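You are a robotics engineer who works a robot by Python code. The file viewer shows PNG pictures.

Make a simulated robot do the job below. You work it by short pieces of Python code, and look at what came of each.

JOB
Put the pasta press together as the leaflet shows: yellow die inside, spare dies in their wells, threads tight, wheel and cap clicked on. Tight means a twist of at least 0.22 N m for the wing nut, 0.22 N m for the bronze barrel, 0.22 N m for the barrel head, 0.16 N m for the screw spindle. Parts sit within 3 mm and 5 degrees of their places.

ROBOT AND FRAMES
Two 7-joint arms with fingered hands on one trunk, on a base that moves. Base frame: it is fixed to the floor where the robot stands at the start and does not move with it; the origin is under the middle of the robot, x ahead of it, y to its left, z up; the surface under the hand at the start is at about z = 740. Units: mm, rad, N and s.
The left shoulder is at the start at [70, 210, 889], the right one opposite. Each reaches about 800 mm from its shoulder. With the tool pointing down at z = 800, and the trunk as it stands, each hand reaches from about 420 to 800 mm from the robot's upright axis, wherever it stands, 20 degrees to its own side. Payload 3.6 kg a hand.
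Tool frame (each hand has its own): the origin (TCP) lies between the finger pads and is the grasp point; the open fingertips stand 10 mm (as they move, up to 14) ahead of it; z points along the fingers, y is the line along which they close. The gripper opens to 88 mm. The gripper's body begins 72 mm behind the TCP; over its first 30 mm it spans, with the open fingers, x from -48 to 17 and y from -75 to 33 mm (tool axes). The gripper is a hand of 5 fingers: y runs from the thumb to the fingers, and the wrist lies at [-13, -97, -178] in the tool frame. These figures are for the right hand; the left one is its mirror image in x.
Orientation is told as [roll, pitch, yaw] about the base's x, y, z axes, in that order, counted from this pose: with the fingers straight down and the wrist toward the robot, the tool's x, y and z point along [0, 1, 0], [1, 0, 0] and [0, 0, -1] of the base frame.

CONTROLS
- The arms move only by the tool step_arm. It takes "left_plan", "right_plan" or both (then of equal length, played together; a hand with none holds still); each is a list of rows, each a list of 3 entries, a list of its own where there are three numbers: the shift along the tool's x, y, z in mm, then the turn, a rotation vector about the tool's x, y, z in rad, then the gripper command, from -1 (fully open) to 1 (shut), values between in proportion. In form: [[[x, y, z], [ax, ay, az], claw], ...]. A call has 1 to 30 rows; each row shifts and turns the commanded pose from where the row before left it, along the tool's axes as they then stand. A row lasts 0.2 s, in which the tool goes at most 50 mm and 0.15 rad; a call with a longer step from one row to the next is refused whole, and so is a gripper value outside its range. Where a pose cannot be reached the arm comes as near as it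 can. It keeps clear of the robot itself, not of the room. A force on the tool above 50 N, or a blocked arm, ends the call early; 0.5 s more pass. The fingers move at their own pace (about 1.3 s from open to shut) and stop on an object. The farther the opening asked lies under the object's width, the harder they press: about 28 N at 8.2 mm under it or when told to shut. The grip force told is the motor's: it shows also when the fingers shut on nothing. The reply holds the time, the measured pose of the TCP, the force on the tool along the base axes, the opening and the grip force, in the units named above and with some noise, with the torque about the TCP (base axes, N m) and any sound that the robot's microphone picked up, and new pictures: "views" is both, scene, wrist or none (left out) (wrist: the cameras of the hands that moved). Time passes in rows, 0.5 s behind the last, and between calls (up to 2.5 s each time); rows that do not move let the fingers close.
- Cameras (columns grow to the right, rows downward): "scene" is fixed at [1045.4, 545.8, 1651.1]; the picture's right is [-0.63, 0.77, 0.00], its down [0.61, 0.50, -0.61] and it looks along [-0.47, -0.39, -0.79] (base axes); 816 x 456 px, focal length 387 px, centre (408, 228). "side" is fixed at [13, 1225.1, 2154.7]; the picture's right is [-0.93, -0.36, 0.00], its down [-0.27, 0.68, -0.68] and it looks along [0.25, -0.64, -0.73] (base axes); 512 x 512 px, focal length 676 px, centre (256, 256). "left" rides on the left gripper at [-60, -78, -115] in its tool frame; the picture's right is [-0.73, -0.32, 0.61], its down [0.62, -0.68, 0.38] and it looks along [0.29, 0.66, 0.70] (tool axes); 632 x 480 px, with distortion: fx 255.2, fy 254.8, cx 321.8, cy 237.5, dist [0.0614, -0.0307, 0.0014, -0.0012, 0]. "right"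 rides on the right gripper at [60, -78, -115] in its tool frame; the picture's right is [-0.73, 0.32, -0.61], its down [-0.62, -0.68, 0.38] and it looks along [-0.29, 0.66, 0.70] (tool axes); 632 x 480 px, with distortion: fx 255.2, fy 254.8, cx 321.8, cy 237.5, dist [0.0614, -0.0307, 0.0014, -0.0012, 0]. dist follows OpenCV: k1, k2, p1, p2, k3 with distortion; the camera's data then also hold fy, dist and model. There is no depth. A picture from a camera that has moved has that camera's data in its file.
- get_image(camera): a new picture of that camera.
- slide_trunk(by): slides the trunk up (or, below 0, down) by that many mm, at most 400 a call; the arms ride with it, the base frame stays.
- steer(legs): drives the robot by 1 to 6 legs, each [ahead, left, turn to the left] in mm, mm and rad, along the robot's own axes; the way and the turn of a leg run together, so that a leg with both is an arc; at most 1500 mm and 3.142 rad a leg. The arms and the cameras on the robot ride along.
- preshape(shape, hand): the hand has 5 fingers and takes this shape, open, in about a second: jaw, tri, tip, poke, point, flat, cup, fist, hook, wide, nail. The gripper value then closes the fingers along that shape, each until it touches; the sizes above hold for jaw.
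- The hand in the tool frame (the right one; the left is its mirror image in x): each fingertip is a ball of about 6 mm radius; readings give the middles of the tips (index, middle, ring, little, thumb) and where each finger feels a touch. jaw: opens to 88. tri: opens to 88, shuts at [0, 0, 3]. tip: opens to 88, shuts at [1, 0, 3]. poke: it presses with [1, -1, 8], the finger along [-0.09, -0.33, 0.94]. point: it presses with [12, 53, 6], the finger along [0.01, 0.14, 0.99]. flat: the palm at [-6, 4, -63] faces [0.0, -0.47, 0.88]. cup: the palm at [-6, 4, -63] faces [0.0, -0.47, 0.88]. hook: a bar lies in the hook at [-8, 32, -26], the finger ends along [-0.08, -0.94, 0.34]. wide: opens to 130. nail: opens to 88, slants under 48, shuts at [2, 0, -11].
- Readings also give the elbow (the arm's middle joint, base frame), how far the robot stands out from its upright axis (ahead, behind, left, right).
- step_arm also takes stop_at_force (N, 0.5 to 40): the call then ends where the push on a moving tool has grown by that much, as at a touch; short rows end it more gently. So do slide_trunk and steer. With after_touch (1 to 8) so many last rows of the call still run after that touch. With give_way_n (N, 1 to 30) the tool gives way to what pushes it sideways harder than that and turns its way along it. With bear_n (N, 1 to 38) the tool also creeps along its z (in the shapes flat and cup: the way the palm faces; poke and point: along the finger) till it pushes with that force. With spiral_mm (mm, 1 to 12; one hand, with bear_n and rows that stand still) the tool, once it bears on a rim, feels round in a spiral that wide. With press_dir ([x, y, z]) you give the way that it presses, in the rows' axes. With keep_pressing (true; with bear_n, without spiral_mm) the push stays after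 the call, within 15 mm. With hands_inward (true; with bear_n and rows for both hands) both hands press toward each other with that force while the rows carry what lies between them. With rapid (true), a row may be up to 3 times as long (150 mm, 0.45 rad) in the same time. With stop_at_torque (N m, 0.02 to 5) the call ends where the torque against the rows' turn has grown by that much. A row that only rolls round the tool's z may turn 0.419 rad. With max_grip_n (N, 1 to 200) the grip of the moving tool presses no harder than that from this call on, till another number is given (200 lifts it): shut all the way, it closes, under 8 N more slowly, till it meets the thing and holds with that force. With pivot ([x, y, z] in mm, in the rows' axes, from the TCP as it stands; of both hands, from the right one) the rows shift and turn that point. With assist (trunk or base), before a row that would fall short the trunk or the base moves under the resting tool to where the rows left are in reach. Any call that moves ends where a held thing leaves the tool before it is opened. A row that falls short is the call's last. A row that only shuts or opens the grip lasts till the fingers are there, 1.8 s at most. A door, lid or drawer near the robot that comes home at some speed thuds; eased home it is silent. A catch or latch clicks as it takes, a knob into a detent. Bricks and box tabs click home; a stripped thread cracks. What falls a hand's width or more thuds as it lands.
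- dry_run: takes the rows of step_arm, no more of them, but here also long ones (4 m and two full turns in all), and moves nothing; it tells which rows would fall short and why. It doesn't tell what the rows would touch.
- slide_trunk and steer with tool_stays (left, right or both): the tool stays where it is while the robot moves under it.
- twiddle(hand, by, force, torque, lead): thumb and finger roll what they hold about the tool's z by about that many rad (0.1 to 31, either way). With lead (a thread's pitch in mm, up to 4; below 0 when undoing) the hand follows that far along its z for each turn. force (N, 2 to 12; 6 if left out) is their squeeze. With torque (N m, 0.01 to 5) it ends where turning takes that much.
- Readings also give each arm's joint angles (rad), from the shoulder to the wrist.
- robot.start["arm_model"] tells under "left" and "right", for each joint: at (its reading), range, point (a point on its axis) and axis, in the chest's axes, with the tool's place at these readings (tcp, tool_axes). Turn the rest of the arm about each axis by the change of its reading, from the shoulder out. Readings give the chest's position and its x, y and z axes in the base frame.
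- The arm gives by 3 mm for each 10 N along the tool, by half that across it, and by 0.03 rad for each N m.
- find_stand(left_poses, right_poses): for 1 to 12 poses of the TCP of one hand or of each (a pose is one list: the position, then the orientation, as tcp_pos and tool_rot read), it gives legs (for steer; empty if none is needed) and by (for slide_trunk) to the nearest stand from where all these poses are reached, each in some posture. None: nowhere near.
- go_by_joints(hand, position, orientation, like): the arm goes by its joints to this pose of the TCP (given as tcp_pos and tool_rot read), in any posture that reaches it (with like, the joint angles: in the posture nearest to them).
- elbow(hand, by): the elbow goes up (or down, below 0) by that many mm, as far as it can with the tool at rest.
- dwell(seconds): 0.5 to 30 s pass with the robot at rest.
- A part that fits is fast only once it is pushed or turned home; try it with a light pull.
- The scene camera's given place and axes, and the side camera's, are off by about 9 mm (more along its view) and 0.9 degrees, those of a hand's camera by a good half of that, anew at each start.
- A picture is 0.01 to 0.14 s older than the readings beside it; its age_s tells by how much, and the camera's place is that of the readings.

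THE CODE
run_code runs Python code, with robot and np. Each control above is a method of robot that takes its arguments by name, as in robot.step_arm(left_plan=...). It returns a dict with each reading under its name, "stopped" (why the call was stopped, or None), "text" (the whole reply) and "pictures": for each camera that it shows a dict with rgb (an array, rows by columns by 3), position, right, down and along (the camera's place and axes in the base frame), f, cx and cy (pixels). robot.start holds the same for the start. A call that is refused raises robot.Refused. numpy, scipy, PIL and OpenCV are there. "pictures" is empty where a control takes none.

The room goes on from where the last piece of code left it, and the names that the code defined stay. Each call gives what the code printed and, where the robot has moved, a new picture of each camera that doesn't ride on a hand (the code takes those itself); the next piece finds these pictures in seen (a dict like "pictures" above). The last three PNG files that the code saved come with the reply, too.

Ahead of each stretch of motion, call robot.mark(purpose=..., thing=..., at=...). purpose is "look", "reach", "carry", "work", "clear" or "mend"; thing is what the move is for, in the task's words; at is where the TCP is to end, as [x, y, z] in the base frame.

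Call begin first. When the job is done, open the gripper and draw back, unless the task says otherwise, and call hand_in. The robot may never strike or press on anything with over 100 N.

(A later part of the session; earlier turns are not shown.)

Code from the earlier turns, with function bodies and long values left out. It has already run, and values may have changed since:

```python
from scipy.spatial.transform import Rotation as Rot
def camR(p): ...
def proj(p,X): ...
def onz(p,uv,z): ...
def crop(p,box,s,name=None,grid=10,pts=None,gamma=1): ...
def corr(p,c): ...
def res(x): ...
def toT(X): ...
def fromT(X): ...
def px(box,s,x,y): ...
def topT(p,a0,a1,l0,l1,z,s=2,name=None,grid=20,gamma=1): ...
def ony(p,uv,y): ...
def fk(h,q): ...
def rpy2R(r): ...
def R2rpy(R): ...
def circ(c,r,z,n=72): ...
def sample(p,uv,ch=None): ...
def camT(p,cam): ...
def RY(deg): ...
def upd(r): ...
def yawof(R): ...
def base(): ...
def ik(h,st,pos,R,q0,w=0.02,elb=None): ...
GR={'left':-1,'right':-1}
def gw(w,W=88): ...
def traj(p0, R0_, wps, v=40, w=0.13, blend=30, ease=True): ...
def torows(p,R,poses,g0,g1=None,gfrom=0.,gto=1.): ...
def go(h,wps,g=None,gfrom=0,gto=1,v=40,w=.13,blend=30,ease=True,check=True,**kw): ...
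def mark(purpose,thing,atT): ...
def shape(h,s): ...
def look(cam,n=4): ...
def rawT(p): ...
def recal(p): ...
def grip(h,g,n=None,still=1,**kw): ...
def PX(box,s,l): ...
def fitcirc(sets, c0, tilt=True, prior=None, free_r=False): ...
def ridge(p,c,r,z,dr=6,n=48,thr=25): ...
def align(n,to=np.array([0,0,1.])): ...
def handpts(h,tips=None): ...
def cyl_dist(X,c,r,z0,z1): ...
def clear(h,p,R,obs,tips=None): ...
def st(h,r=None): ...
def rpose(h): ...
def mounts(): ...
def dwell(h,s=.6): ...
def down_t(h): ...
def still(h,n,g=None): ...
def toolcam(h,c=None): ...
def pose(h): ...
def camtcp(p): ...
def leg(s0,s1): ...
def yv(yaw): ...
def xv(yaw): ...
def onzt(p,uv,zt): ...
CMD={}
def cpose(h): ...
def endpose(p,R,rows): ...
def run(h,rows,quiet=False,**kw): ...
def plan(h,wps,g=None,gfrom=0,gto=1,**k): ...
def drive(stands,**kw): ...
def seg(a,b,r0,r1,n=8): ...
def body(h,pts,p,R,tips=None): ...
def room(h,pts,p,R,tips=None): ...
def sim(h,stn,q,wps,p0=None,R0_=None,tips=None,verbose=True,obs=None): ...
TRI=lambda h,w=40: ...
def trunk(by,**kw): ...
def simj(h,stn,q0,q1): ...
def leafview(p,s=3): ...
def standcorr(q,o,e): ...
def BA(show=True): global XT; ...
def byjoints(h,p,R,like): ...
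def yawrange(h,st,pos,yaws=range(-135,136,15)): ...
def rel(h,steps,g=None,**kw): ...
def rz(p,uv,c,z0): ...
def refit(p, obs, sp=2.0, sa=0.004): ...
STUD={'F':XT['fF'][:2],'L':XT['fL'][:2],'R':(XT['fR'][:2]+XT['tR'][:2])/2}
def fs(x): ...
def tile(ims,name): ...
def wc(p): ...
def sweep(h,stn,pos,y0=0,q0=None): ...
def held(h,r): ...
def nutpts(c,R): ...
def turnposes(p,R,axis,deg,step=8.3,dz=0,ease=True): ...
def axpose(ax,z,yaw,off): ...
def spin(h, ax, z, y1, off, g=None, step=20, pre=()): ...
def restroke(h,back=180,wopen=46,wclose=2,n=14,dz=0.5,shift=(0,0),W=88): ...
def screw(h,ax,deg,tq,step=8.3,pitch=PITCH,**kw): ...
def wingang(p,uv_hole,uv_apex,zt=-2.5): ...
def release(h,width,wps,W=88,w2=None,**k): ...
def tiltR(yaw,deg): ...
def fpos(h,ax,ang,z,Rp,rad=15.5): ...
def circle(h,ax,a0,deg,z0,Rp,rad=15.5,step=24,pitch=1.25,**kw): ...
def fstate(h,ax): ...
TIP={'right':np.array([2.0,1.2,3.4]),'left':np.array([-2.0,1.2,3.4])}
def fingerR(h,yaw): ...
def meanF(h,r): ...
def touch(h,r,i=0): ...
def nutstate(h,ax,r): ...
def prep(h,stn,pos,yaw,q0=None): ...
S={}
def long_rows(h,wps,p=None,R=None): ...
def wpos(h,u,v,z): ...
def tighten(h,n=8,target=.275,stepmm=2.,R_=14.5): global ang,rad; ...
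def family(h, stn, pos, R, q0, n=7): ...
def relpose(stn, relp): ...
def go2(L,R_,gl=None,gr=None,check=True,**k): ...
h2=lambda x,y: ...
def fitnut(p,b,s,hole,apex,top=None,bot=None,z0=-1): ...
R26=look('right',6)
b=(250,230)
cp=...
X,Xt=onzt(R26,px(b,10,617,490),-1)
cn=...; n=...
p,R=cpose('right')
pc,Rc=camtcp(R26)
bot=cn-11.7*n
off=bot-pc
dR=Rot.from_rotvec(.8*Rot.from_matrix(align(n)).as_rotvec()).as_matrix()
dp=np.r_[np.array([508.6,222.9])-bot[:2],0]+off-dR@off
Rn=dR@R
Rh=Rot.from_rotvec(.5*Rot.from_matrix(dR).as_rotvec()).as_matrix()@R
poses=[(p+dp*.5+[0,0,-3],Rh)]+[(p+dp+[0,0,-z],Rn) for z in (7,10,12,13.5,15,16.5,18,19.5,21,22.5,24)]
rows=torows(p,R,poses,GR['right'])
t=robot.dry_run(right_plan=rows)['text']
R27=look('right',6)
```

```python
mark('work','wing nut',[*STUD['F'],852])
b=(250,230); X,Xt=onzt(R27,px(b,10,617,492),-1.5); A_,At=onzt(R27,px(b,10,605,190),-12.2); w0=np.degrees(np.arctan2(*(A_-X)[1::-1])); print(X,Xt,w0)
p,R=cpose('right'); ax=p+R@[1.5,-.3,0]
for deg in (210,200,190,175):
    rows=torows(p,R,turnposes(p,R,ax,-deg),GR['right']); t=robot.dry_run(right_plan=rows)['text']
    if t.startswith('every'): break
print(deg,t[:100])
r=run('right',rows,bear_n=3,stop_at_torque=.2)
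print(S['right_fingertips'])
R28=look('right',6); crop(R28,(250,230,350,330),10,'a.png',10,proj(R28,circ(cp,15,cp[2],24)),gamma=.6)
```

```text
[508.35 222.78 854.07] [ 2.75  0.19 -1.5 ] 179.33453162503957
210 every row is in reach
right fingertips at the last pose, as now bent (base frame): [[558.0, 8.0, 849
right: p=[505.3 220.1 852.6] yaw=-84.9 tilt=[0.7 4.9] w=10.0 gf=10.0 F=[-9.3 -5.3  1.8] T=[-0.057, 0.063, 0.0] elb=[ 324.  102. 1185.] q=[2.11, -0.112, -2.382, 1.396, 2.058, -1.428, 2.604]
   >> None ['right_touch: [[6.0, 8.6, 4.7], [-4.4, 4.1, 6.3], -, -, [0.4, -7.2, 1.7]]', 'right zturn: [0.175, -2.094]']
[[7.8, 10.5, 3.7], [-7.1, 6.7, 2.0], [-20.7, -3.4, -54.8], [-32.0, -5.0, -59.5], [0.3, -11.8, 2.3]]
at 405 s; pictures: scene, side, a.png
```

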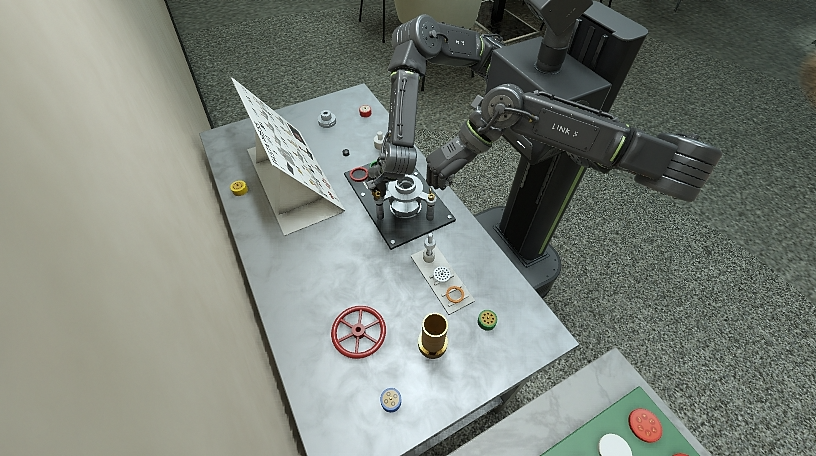

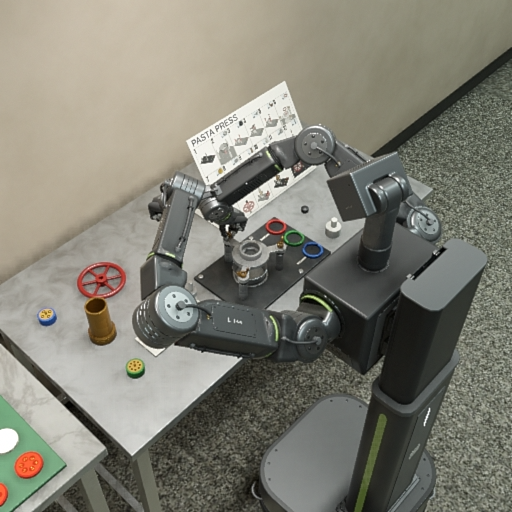

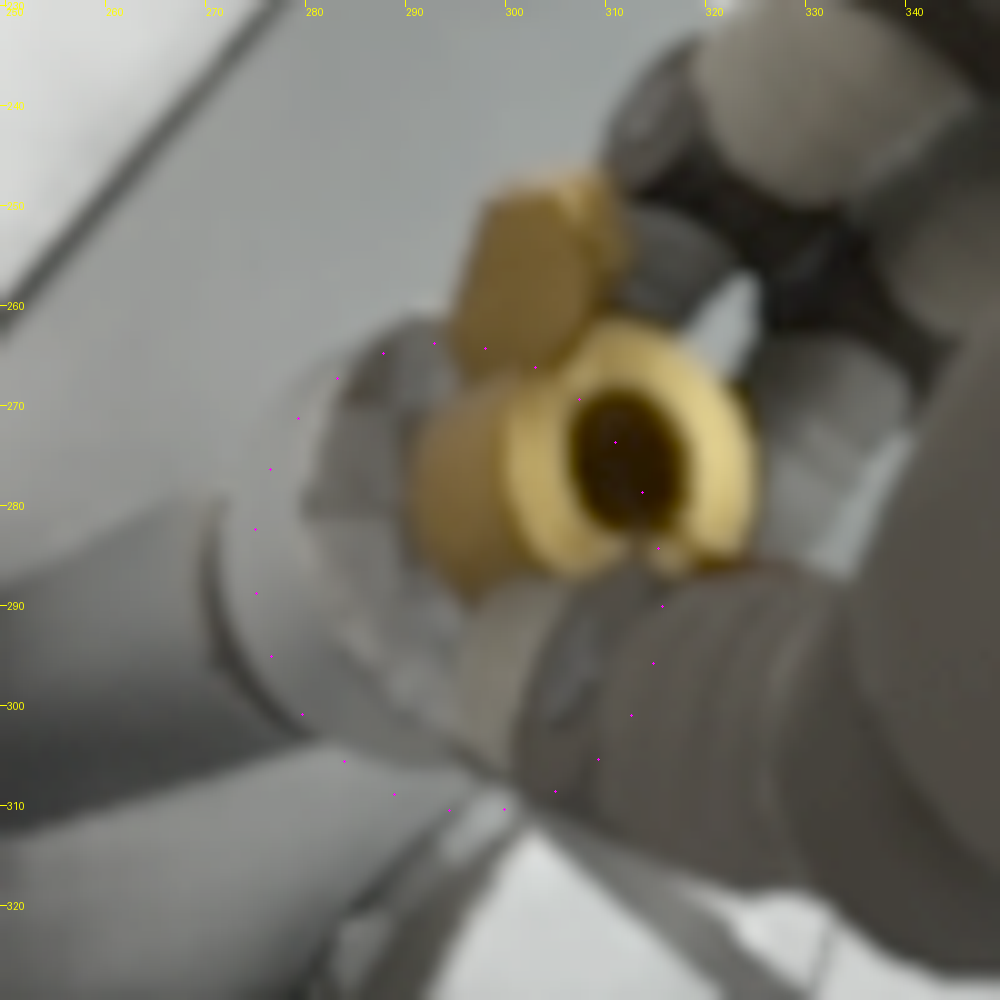

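```python
X,Xt=onzt(R28,px(b,10,630,462),-2); A_,At=onzt(R28,px(b,10,572,197),-12.7); w1=np.degrees(np.arctan2(*(A_-X)[1::-1])); print(X,Xt,w1)
CMD.pop('right',None)
r=rel('right',[[-.8,-.5,0]])
r=rel('right',[[0,0,z] for z in (1,2,3,4,5)],stop_at_force=3.5); print(S['right_fingertips'])
R29=look('right',6); crop(R29,(250,230,350,330),8,'a.png',10,proj(R29,circ(cp,15,cp[2],24)),gamma=.6)
```

```text
[508.27 217.47 854.17] [ 3.01  2.16 -2.  ] -14.177344300742531
right: p=[505.7 220.2 852.2] yaw=-85.0 tilt=[0.5 4.8] w=10.0 gf=10.2 F=[-7.8 -3.2  1.6] T=[-0.043, -0.028, -0.01] elb=[ 325.  104. 1189.] q=[2.128, -0.124, -2.405, 1.4, 2.086, -1.412, 2.595]
   >> None ['right_touch: [[6.7, 8.0, 3.6], [-4.3, 5.0, 5.9], -, -, [2.2, -7.8, 1.6]]', 'right zturn: [0.175, -2.094]']
right: p=[504.9 218.6 852.1] yaw=-85.0 tilt=[0.7 4.8] w=9.9 gf=10.2 F=[-5.1 -2.4  1. ] T=[-0.039, 0.017, 0.03] elb=[ 325.  104. 1189.] q=[2.129, -0.122, -2.403, 1.405, 2.082, -1.41, 2.599]
   >> stopped in row 4 (right hand): the force on the tool changed by as much as was asked; the commanded pose now lies on the row's line, as far along as the tool got ['right_touch: [[7.2, 7.9, 3.7], [-3.7, 3.8, 5.6], -, -, [2.0, -9.0, 2.0]]', 'right zturn: [0.175, -2.094]', "stopped in row 4 (right hand): the force on the tool changed by as much as was asked; the commanded pose now lies on the row's line, as far along as the tool got"]
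[[7.8, 10.5, 3.7], [-7.1, 6.7, 2.0], [-20.7, -3.4, -54.8], [-32.0, -5.0, -59.5], [0.3, -11.8, 2.3]]
at 407 s; pictures: scene, side, a.png
```

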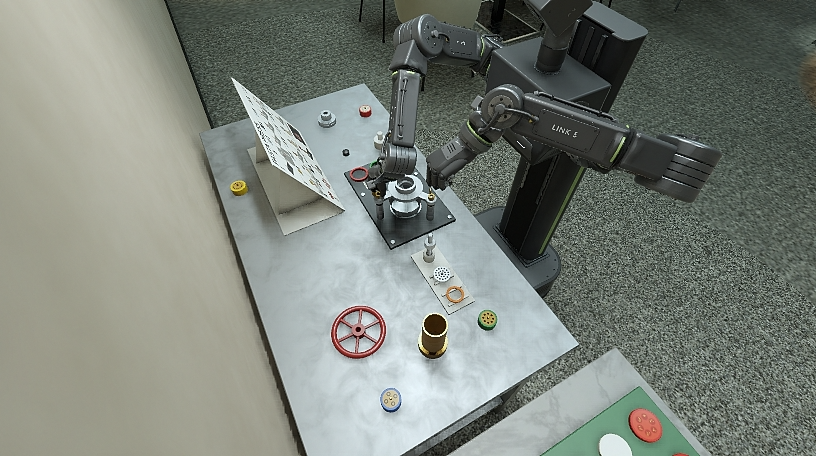

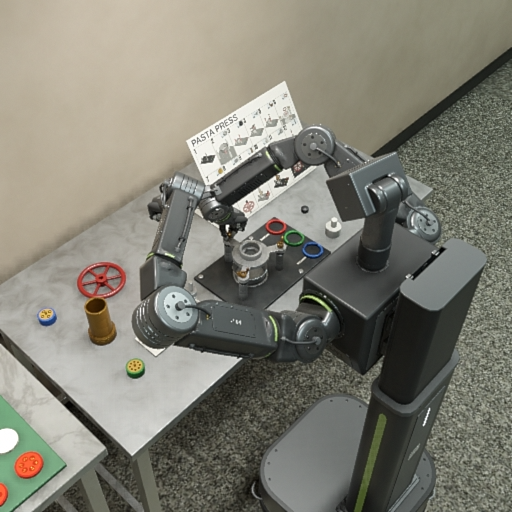

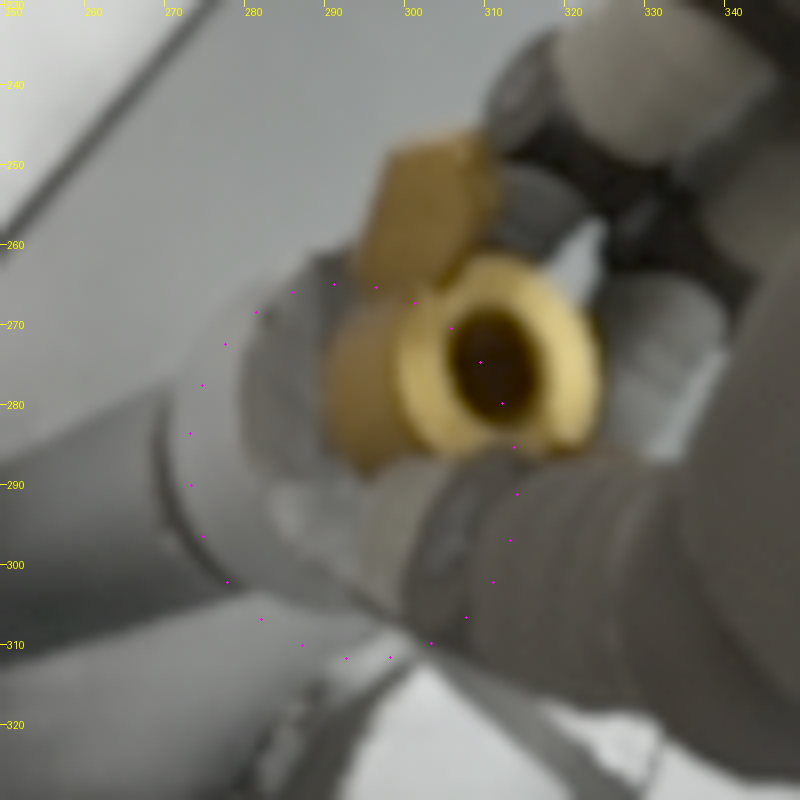

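```python
AX=np.array([509.3,220.3]); Rp=fingerR('right',20); a0=45
r=release('right',44,[(25,None),(fpos('right',AX,a0,893,Rp,15.5),Rp)],v=25,w=.14,blend=15)
shape('right','poke')
R30=look('right',6); crop(R30,(200,220,340,360),7,'a.png',10,proj(R30,np.vstack([circ(AX,15,838.5,24),circ(AX,8.8,854.3,24)])),gamma=.6)
```

```text
right: p=[520.9 230.2 894.6] yaw=19.1 tilt=[16.  11.6] w=44.5 gf=0.1 F=[ 0.3  0.3 -0.4] T=[0.002, -0.032, 0.0] elb=[ 301.  -92. 1170.] q=[2.096, 0.536, -2.22, 2.094, 0.576, -0.766, 1.85]
   >> None ['right zturn: [2.443, -6.283]']
right: p=[521.  230.3 894.7] yaw=19.0 tilt=[16.  11.6] w=0.0 gf=0.0 F=[ 0.2  0.4 -0.1] T=[0.013, -0.006, 0.0] elb=[ 301.  -92. 1170.] q=[2.096, 0.538, -2.22, 2.094, 0.574, -0.766, 1.85]
[[1.6, 3.6, 2.5], [-9.0, -3.1, -36.9], [-20.7, -6.0, -41.0], [-31.4, -8.3, -46.0], [9.2, 1.8, -32.2]]
at 414 s; pictures: scene, side, a.png
```

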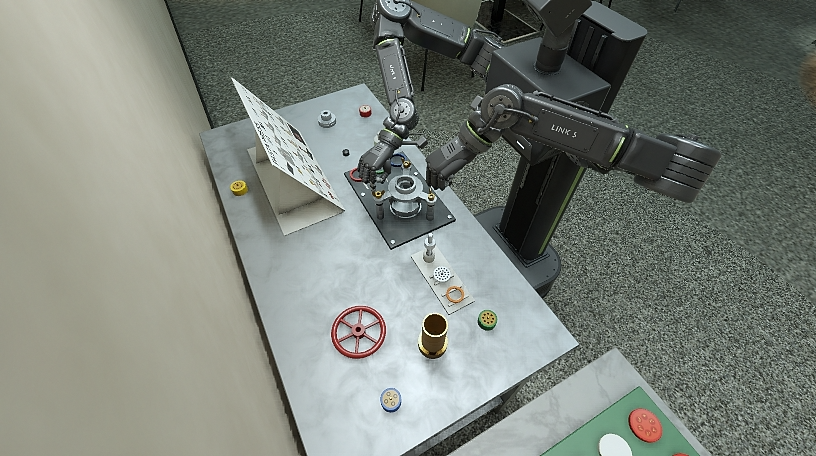

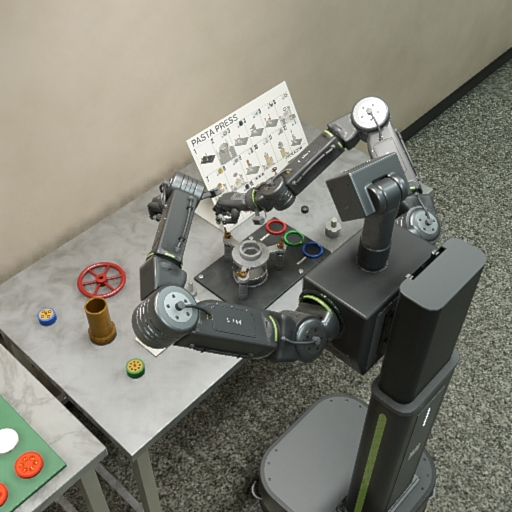

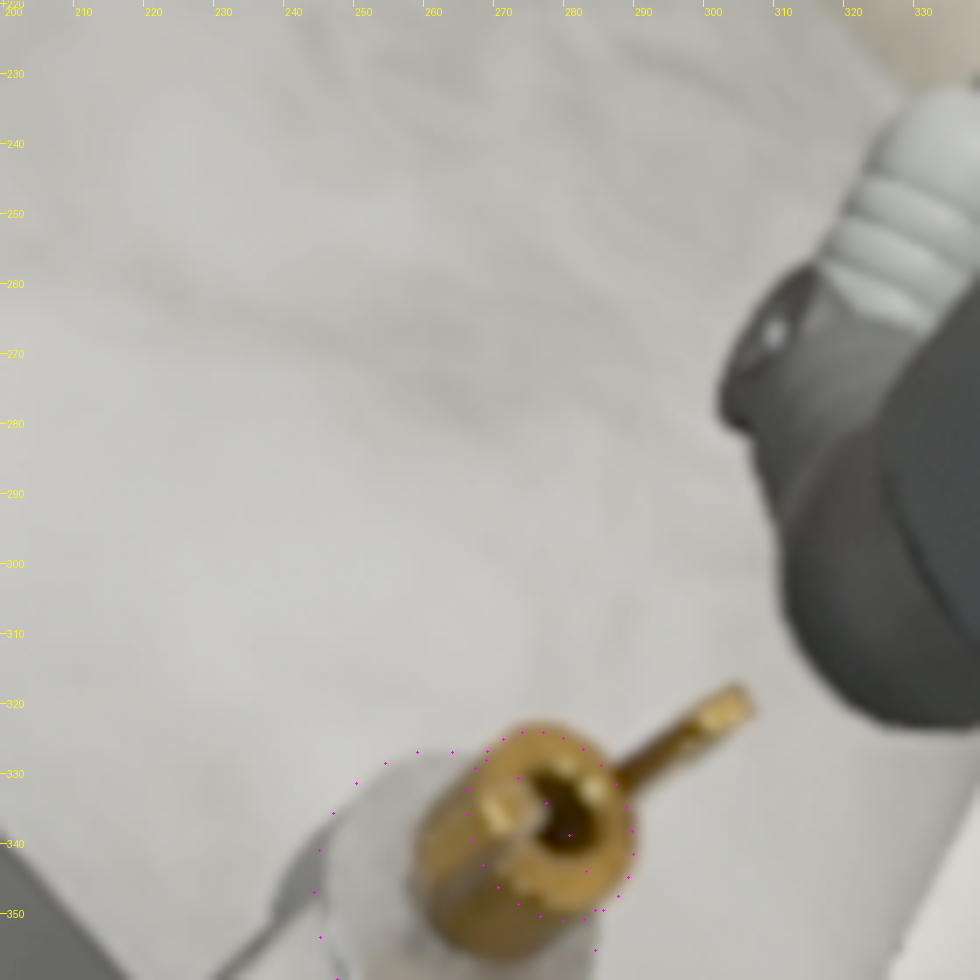

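```python
b=(200,220)
hubuv=px(b,7,556,812)
for z in (853,854.3,855.6): print(onz(R30,hubuv,z))
ap=onz(R30,PX(b,7,[(728,708),(502,808)]),865); print(ap,ap.mean(0),np.degrees(np.arctan2(*(ap[0]-ap[1])[1::-1])))
crop(R30,(225,305,315,385),10,'a.png',10,gamma=.6)
print(camtcp(R30)[0],pose('right')[0],cpose('right')[0])
```

```text
[511.57 220.6  853.  ]
[510.41 220.74 854.3 ]
[509.26 220.89 855.6 ]
[[524.26 215.76 865.  ]
 [497.1  225.53 865.  ]] [510.68 220.65 865.  ] -19.784074745044528
[521.18 230.35 894.38] [520.96 230.32 894.69] [519.55 228.95 895.34]
at 414 s; pictures: a.png
```

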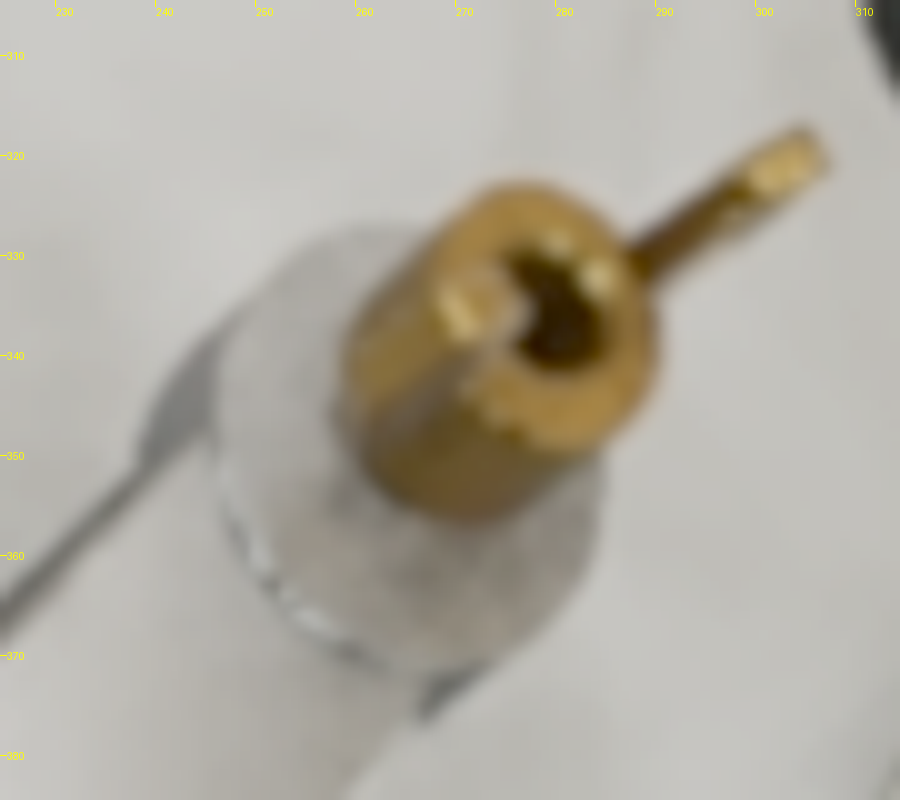

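```python
cp,_=fitcirc([(R30,PX((225,305),10,[(350,225),(290,255),(225,335),(215,420),(230,510),(290,600),(380,665),(470,665),(560,610),(600,520)]),15,0)],[*AX,838.5],tilt=False,prior=2)
AX=np.array([509.9,220.7]); TIP['right']=np.array([1.7,1.0,2.8]); CMD.pop('right',None)
p,R=cpose('right')
poses=traj(p,R,[(fpos('right',AX,a0,872,Rp,16.5),Rp),(fpos('right',AX,a0,856.5,Rp,16),Rp)],v=14,blend=4)
r=run('right',torows(p,R,poses,GR['right'])); fstate('right',AX)
if np.linalg.norm(toT(S['right_wrist_force']))<4:
    r=circle('right',AX,a0,540,856.5,Rp,rad=15,step=18,stop_at_force=12); nutstate('right',AX,r)
R31=look('right',4); crop(R31,(240,220,360,340),7,'a.png',10,gamma=.6)
```

```text
centre [512.05 219.89 835.98] tilt deg [ 0. -0.] dr [0.] rms 0.16
right: p=[520.3 228.5 858.6] yaw=19.1 tilt=[16.  11.6] w=0.0 gf=0.2 F=[1.2 0.4 0.4] T=[0.004, -0.009, -0.02] elb=[ 311.  -90. 1144.] q=[1.993, 0.534, -2.229, 2.086, 0.445, -0.798, 1.906]
   >> None ['right zturn: [2.443, -6.283]']
   tip [1.5, 0.1, 1.6] r 14.1 ang 42 z 857.3 torque about stud -0.026
right: p=[498.1 207.9 858.7] yaw=19.1 tilt=[16.  11.6] w=0.0 gf=0.1 F=[-0.3 -0.2  1. ] T=[0.019, 0.007, 0.02] elb=[ 298. -121. 1126.] q=[1.958, 0.649, -2.203, 2.192, 0.407, -0.85, 1.855]
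   >> None ['right_touch: [[7.3, -3.9, 0.4], -, -, -, -]', 'right zturn: [1.745, -6.283]']
   tip [3.9, -9.1, -0.9] r 24.7 ang -151 z 856.9 torque about stud 0.019
tcp [498.1 207.9 858.7] tip [3.9, -9.1, -0.9] touch [7.3, -3.9, 0.4] r 24.7 ang -151 F [-0.3 -0.2  1. ] torque 0.019 / 0.002
at 422 s; pictures: scene, side, a.png
```

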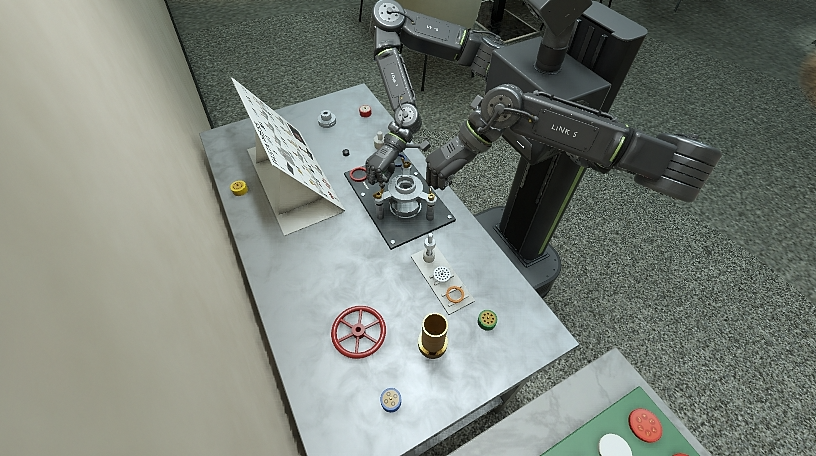

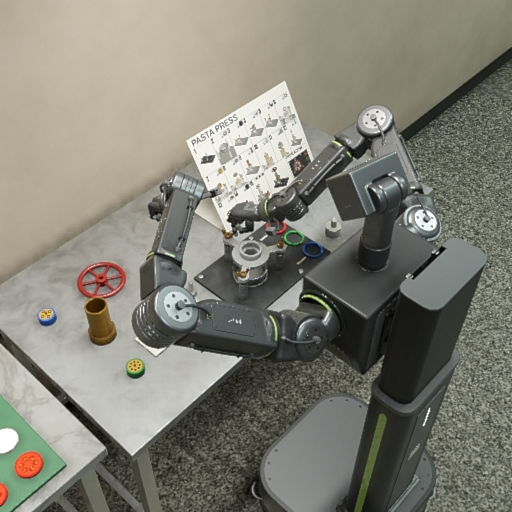

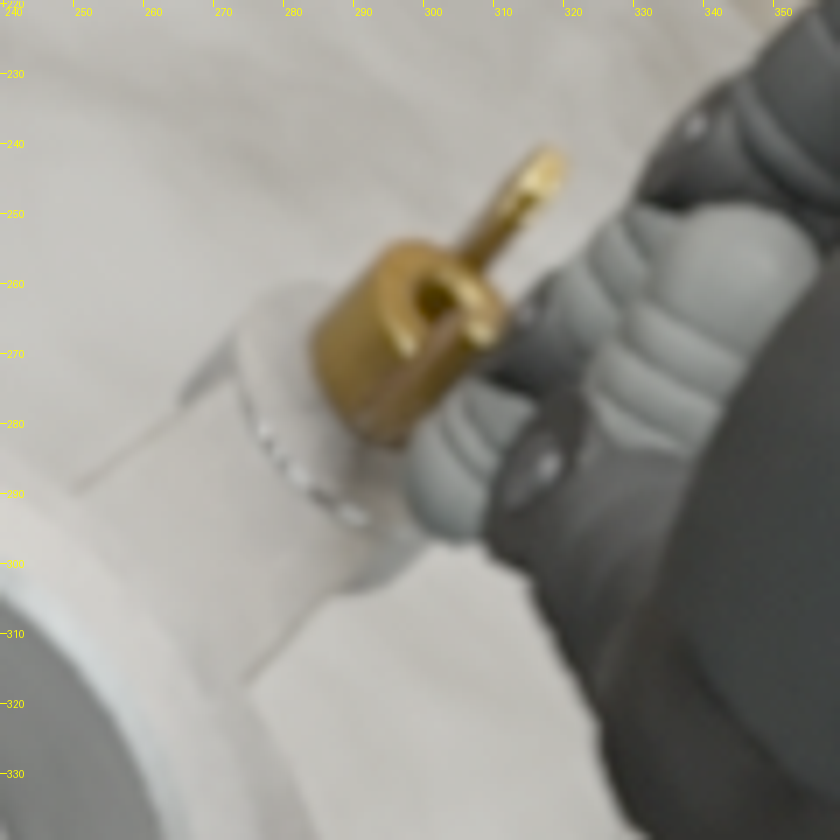

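```python
b=(240,220)
cp,_=fitcirc([(R31,PX(b,7,[(315,283),(265,292),(240,325),(238,380),(262,435),(300,480),(360,520)]),15,0)],[*AX,838.5],tilt=False,prior=1)
hubuv=px(b,7,440,297)
for z in (851,852,853,854): print(onz(R31,hubuv,z))
hub=onz(R31,hubuv,853); ap=onz(R31,px(b,7,545,172),863.7); print(ap,np.degrees(np.arctan2(*(ap-hub)[1::-1])))
```

```text
centre [512.3  221.01 838.2 ] tilt deg [0. 0.] dr [0.] rms 0.08
[515.81 223.26 851.  ]
[514.35 223.17 852.  ]
[512.9  223.08 853.  ]
[511.45 222.98 854.  ]
[526.07 225.21 863.7 ] 9.217095750811017
at 422 s; pictures: none, as the robot has not moved
```

```python
AX=np.array([511.2,221.2]); h='right'
def tipnow(h):
    p,R=pose(h); t=p+R@np.array(S[h+'_fingertips'][0]); d=t[:2]-AX; return t,np.degrees(np.arctan2(d[1],d[0])),np.linalg.norm(d)
def seg_(h,a0,deg,z,tip0,tip1,rad=14.8,step=18,pre=(),**kw):
    p,R=cpose(h); n=int(np.ceil(deg/step)); poses=list(pre)
    for i in range(1,n+1):
        f=i/n; tp=np.array(tip0)*(1-f)+np.array(tip1)*f
        poses.append((np.r_[AX+rad*yv(a0-deg*f),z]-Rp@tp,Rp))
    r=run(h,torows(p,R,poses,GR[h]),quiet=True,**kw); nutstate(h,AX,r); return r
CMD.pop(h,None)
tip=np.array(S[h+'_fingertips'][0])
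pre=[(np.r_[AX+20*yv(-137),855]-Rp@tip,Rp),(np.r_[AX+15*yv(-135),853.5]-Rp@tip,Rp)]
r=seg_(h,-135,70,853.5,tip,(tip+TIP[h])/2,pre=pre,stop_at_force=12)
ims=[crop(look(h,3),(250,225,360,335),5,None,10,gamma=.6)]
t,ang,rad=tipnow(h)
if not r['stopped'] and rad<18:
    tip=np.array(S[h+'_fingertips'][0]); r=seg_(h,-205,90,853.2,tip,tip,stop_at_force=12); ims.append(crop(look(h,3),(250,225,360,335),5,None,10,gamma=.6))
tile(ims,'a.png')
```

```text
tcp [503.8 209.9 856.4] tip [2.8, -5.7, 0.0] touch [4.7, -0.9, 3.8] r 17.1 ang -142 F [-5.9 -0.7  2. ] torque -0.032 / -0.032 stopped in row 5 (right hand): the force on the tool changed by as much as was asked; the commanded pose now lies on the row's line, as far along as the tool got
at 424 s; pictures: scene, side, a.png
```

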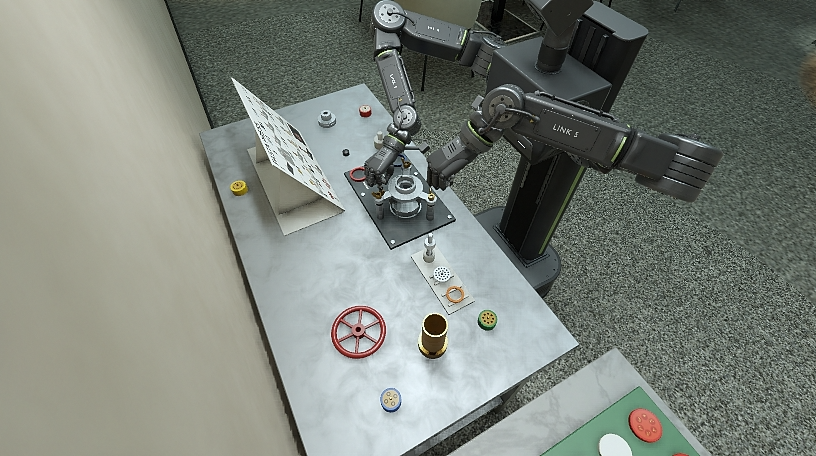

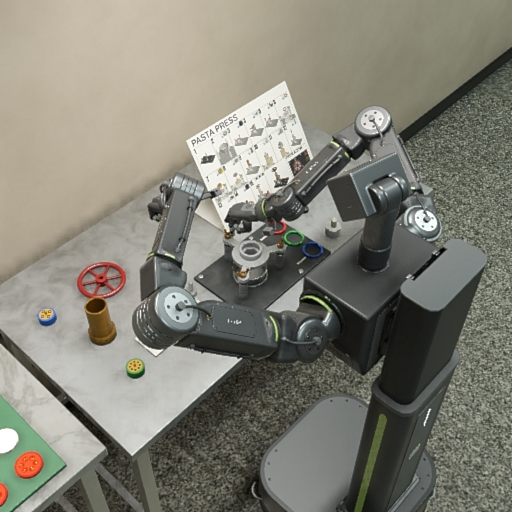

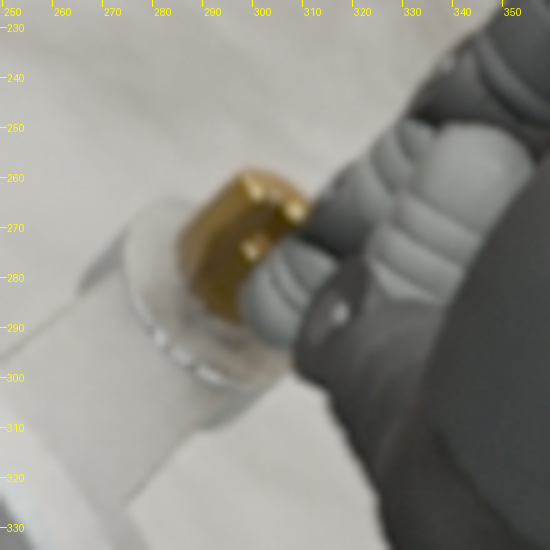

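```python
AX=np.array([509.6,220.0]); T0=np.array([2.0,-1.5,1.3]); CMD.pop(h,None)
tip=np.array(S[h+'_fingertips'][0]); a=-140; z=857.0; ims=[]
for k in range(3):
    r=seg_(h,a,120,z,(tip+T0)/2 if k==0 else T0,T0,rad=14,step=17,stop_at_force=14); a-=120; z-=.42
    ims.append(crop(look(h,2),(250,225,360,335),4,None,10,gamma=.6))
    t,ang,rad=tipnow(h)
    if r['stopped'] or not 10.5<rad<18.5: break
tile(ims,'a.png'); print(a,z)
```

```text
tcp [511.8 229.9 856.2] tip [2.0, 1.9, 3.3] touch [-2.8, -1.6, 3.2] r 13.6 ang 72 F [ 0.4 -0.4  0.2] torque 0.015 / -0.004 
tcp [526.9 211.6 857.3] tip [0.9, 5.0, 4.6] touch [1.9, 0.7, 0.1] r 23.3 ang -13 F [0.2 0.7 1. ] torque -0.005 / 0.014 
-380 856.1600000000001
at 429 s; pictures: scene, side, a.png
```

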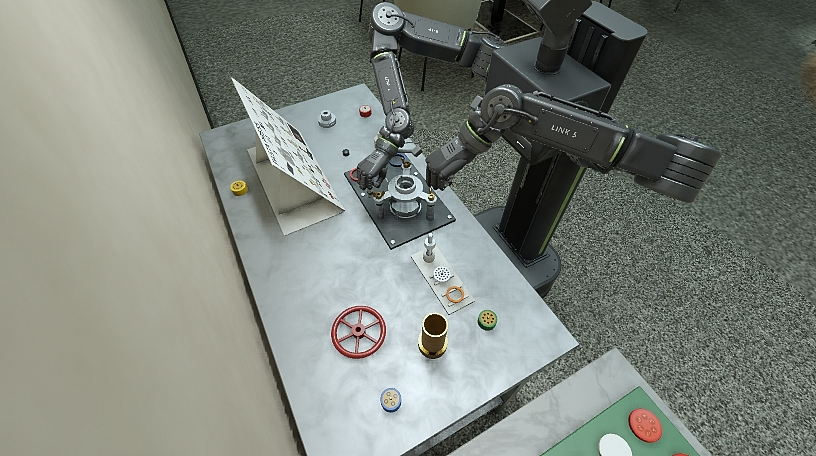

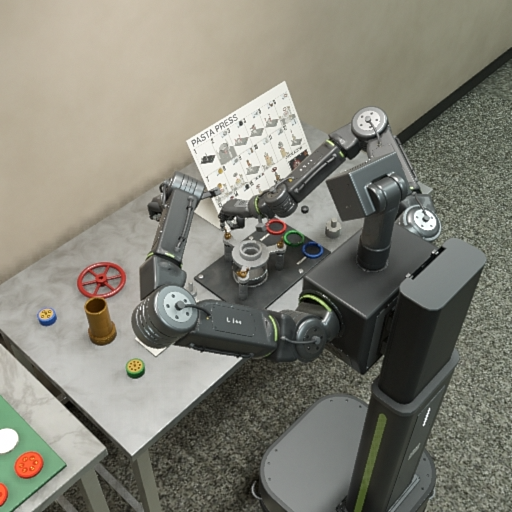

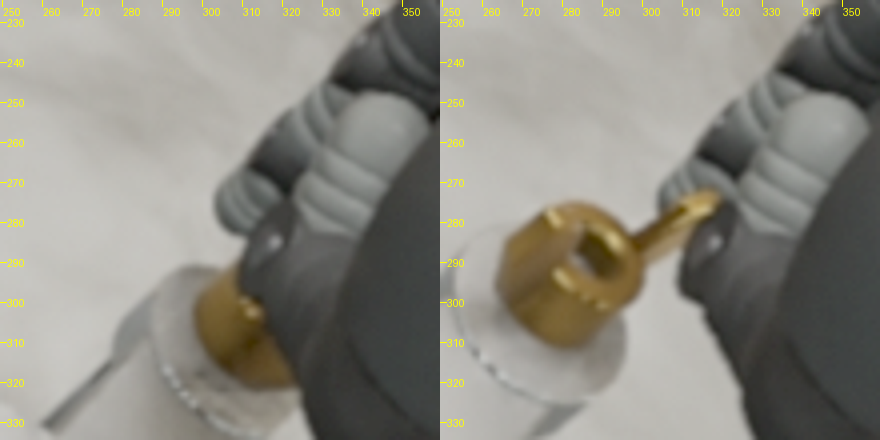

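```python
AX=np.array([509.8,220.4]); YW=20
def tipy(a):
    d=(YW+60-a)%360   # 0 at yaw+60, growing clockwise
    y=np.interp(d,[0,10,60,200,250,360],[-4.5,-4.5,4.3,4.3,-4.5,-4.5]); return np.array([1.8-.12*y,y,2.3+.35*y])
def stir(h,a0,deg,z0,rad=14.5,step=17,pre=(),**kw):
    p,R=cpose(h); n=int(np.ceil(deg/step)); poses=list(pre)
    for i in range(1,n+1):
        x=deg*i/n; poses.append((np.r_[AX+rad*yv(a0-x),z0-1.25*x/360]-Rp@tipy(a0-x),Rp))
    r=run(h,torows(p,R,poses,GR[h]),quiet=True,**kw); nutstate(h,AX,r); return r
CMD.pop(h,None)
pre=[(np.r_[AX+21*yv(5),854]-Rp@tipy(0),Rp),(np.r_[AX+17.5*yv(15),854]-Rp@tipy(0),Rp),(np.r_[AX+14.5*yv(15),854.3]-Rp@tipy(0),Rp)]
a=15; z=854.5; ims=[]
for k,deg in enumerate((135,110)):
    r=stir(h,a,deg,z,pre=pre if k==0 else (),stop_at_force=16); a-=deg; z-=1.25*deg/360
    ims.append(crop(look(h,2),(250,225,360,335),4,None,10,gamma=.6))
    t,ang,rad=tipnow(h)
    if r['stopped'] or not 10.5<rad<18.5: break
tile(ims,'a.png'); print(a,z)
```

```text
tcp [498.2 205.2 855.7] tip [1.5, -2.1, 1.2] touch [6.6, -0.9, -1.9] r 19.7 ang -134 F [ 1.7 -1.5 -0.7] torque 0.033 / 0.039 
-120 854.03125
at 432 s; pictures: scene, side, a.png
```

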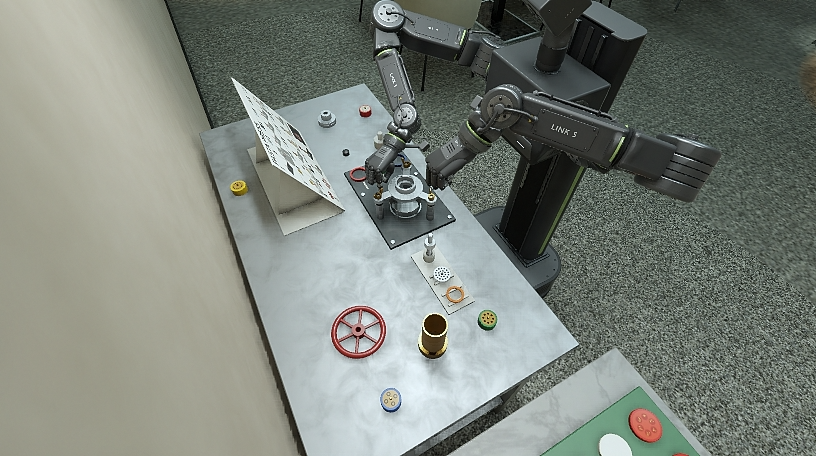

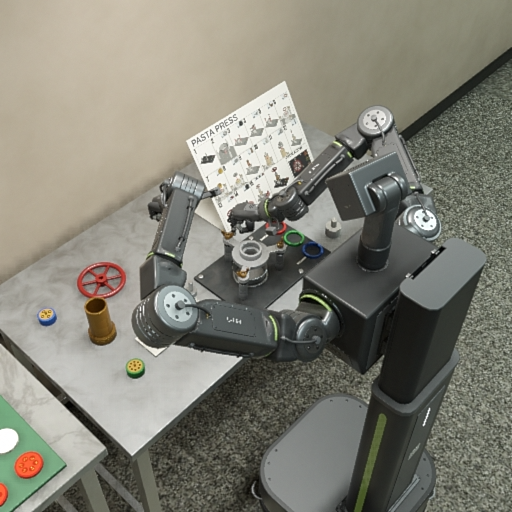

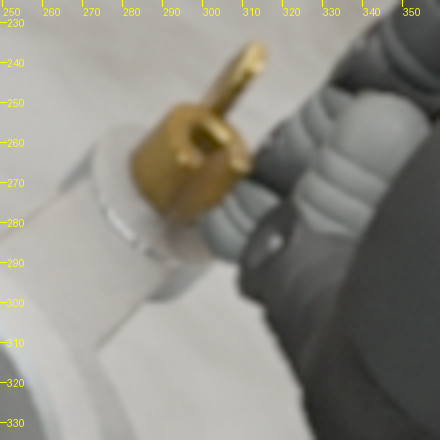

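```python
def tipy(a):
    y=-.3+4.2*np.cos(np.radians(a-YW+10)); return np.array([1.8-.12*y,y,2.2+.35*y])
CMD.pop(h,None)
a=-125; z=854.3; ims=[]
pre=[(np.r_[AX+15*yv(a),z]-Rp@tipy(a),Rp)]
for k,deg in enumerate((150,150,150)):
    r=stir(h,a,deg,z,pre=pre if k==0 else (),stop_at_force=15); a-=deg; z-=1.25*deg/360
    ims.append(crop(look(h,2),(250,225,360,335),4,None,10,gamma=.6))
    t,ang,rad=tipnow(h)
    if r['stopped'] or not 10.5<rad<18.5: break
tile(ims,'a.png'); print(a,z)
```

```text
tcp [508.7 233.9 856.1] tip [1.9, -0.4, 2.6] touch [-1.7, 5.4, 0.9] r 15.7 ang 95 F [-2.7  0.6 -0.2] torque 0.026 / 0.039 
tcp [516.  205.  855.3] tip [2.0, 2.4, 3.5] touch [2.9, -0.5, -5.8] r 14.9 ang -55 F [2.1 2.  0.2] torque 0.035 / 0.036 
tcp [506.8 205.2 855.7] tip [1.5, -0.1, 3.3] touch [4.9, 1.6, 5.2] r 13.4 ang -102 F [ 4.9 -4.4 -0.4] torque 0.027 / 0.052 stopped in row 7 (right hand): the force on the tool changed by as much as was asked; the commanded pose now lies on the row's line, as far along as the tool got
-575 852.7374999999998
at 440 s; pictures: scene, side, a.png
```

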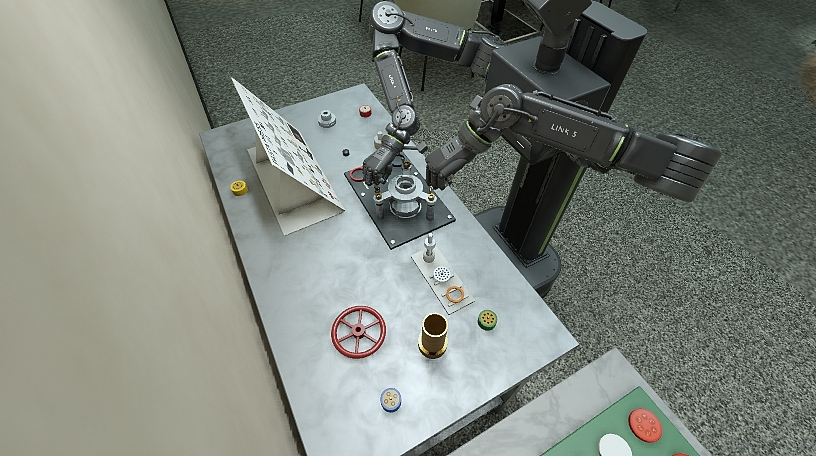

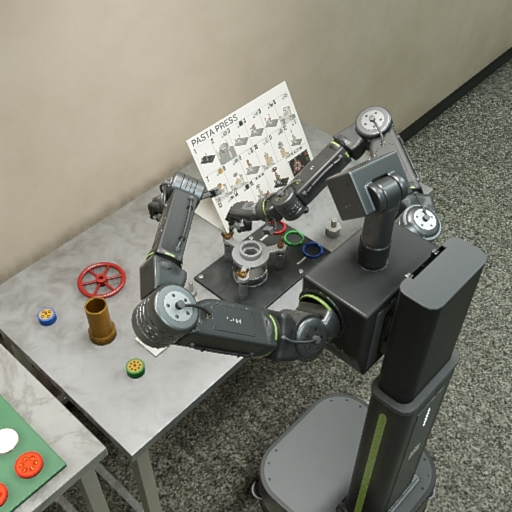

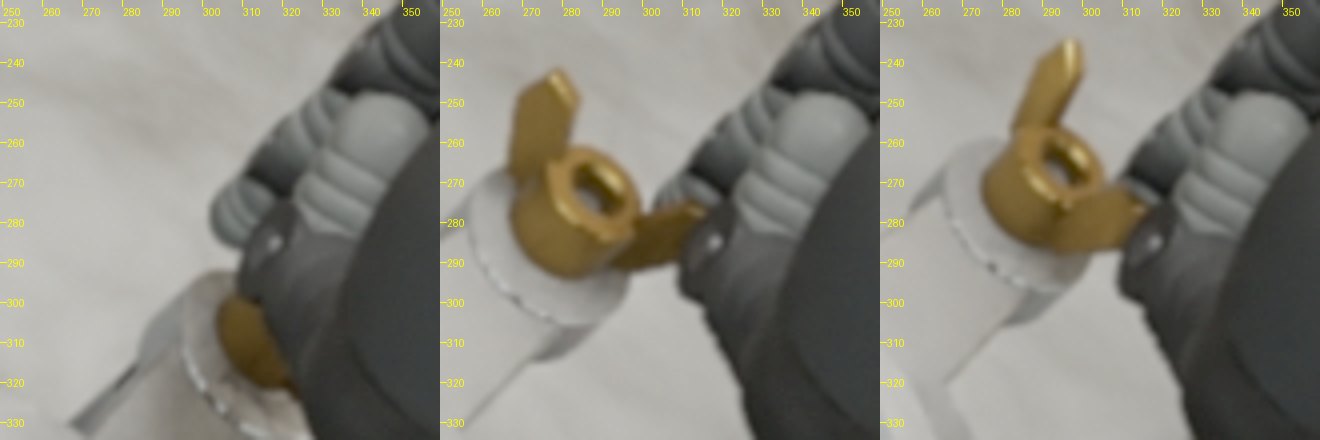

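```python
def tighten(h,n=8,target=.28,stepmm=2.,R_=15.3,fmax=27,lead=15):
    t,ang,rad=tipnow(h)
    for k in range(n):
        p,R=cpose(h); d=stepmm*yv(ang-lead-90)+np.clip(.5*(R_-rad),-1.5,1.5)*yv(ang)
        r=run(h,torows(p,R,[(p+np.r_[d,0],R)],GR[h])+still(h,2),quiet=True)
        tq,tq2,ang,rad,F=nutstate(h,AX,r)
        if (tq+tq2)/2>target or np.linalg.norm(F)>fmax or r['stopped'] or rad>17.8: break
    return r
r=tighten(h,5)
crop(look(h,2),(250,225,360,335),7,'a.png',10,gamma=.6)
```

```text
tcp [503.1 205.9 856.1] tip [2.1, -2.0, 2.0] touch [5.1, 1.3, 2.0] r 15.4 ang -124 F [ 3.3 -5.3  0. ] torque 0.084 / 0.065 
tcp [502.1 206.5 855.7] tip [2.1, -2.0, 2.0] touch [4.0, 2.3, 5.4] r 15.5 ang -128 F [ 0.9 -4.9 -0.3] torque 0.061 / 0.035 
tcp [500.2 208.2 855.2] tip [2.1, -2.0, 2.0] touch [3.6, 2.3, 8.0] r 15.5 ang -138 F [-1.1 -6.2 -0.5] torque 0.016 / 0.033 
tcp [498.  209.4 855.6] tip [2.2, -1.4, 1.6] touch [3.7, 2.8, 6.9] r 16.1 ang -146 F [-2.1 -6.9 -0.9] torque 0.039 / 0.049 
tcp [497.5 210.4 856.7] tip [2.2, -1.4, 1.6] touch [4.2, 3.0, 7.1] r 16.0 ang -150 F [-5.  -8.7 -0.3] torque 0.056 / 0.059
at 445 s; pictures: scene, side, a.png
```

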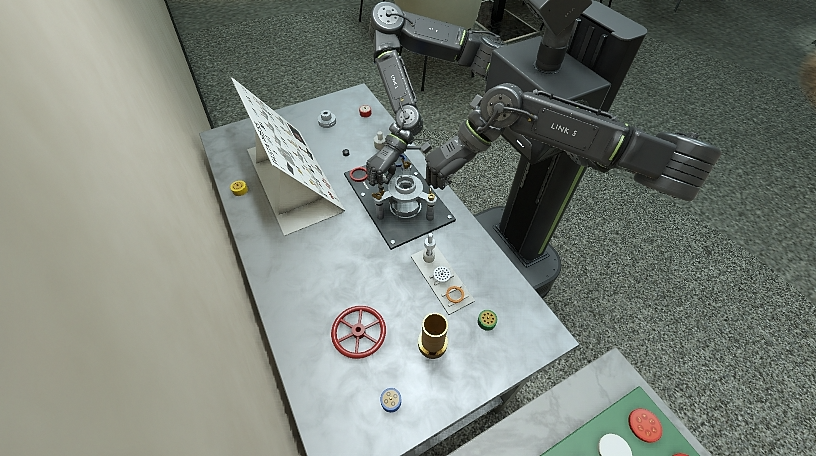

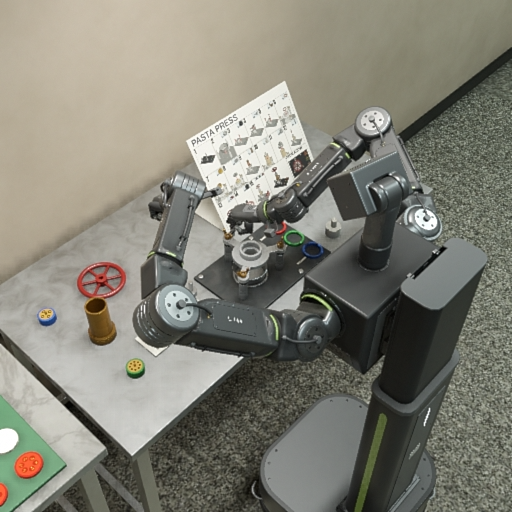

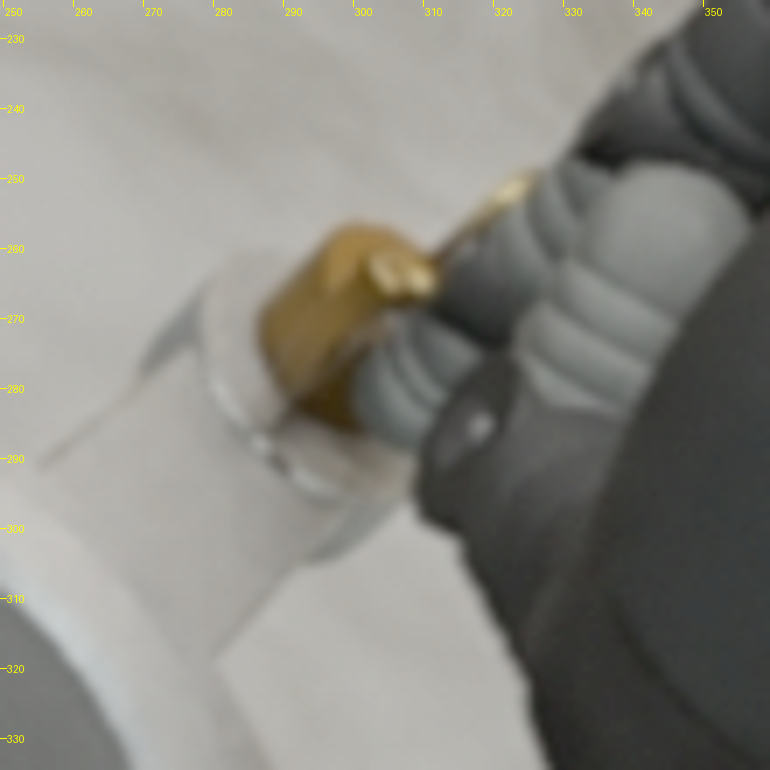

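```python
AX=np.array([509.0,220.0])
def tipy(a):
    y=.3+2.5*np.cos(np.radians(a-YW+10)); return np.array([1.8-.12*y,y,2.2+.35*y])
p,R=cpose(h); r=run(h,torows(p,R,[(p+np.r_[2.5*yv(-150),0],R)],GR[h]),quiet=True); nutstate(h,AX,r)
CMD.pop(h,None); t,ang,rad=tipnow(h)
r=stir(h,ang,132,854.5,rad=15.5,step=12,stop_at_force=11)
crop(look(h,2),(250,225,360,335),7,'a.png',10,gamma=.6)
```

```text
tcp [495.4 209.7 855.6] tip [2.5, 0.8, 3.4] touch [3.7, 5.4, 7.9] r 14.6 ang -151 F [-4.2 -7.9 -0.6] torque 0.034 / 0.046 
tcp [494.3 217.8 855.7] tip [2.5, 0.8, 3.4] touch [0.5, 6.0, 4.7] r 14.0 ang 176 F [-4.6 -4.6 -0.8] torque 0.068 / 0.043 stopped in row 5 (right hand): the force on the tool changed by as much as was asked; the commanded pose now lies on the row's line, as far along as the tool got
at 447 s; pictures: scene, side, a.png
```

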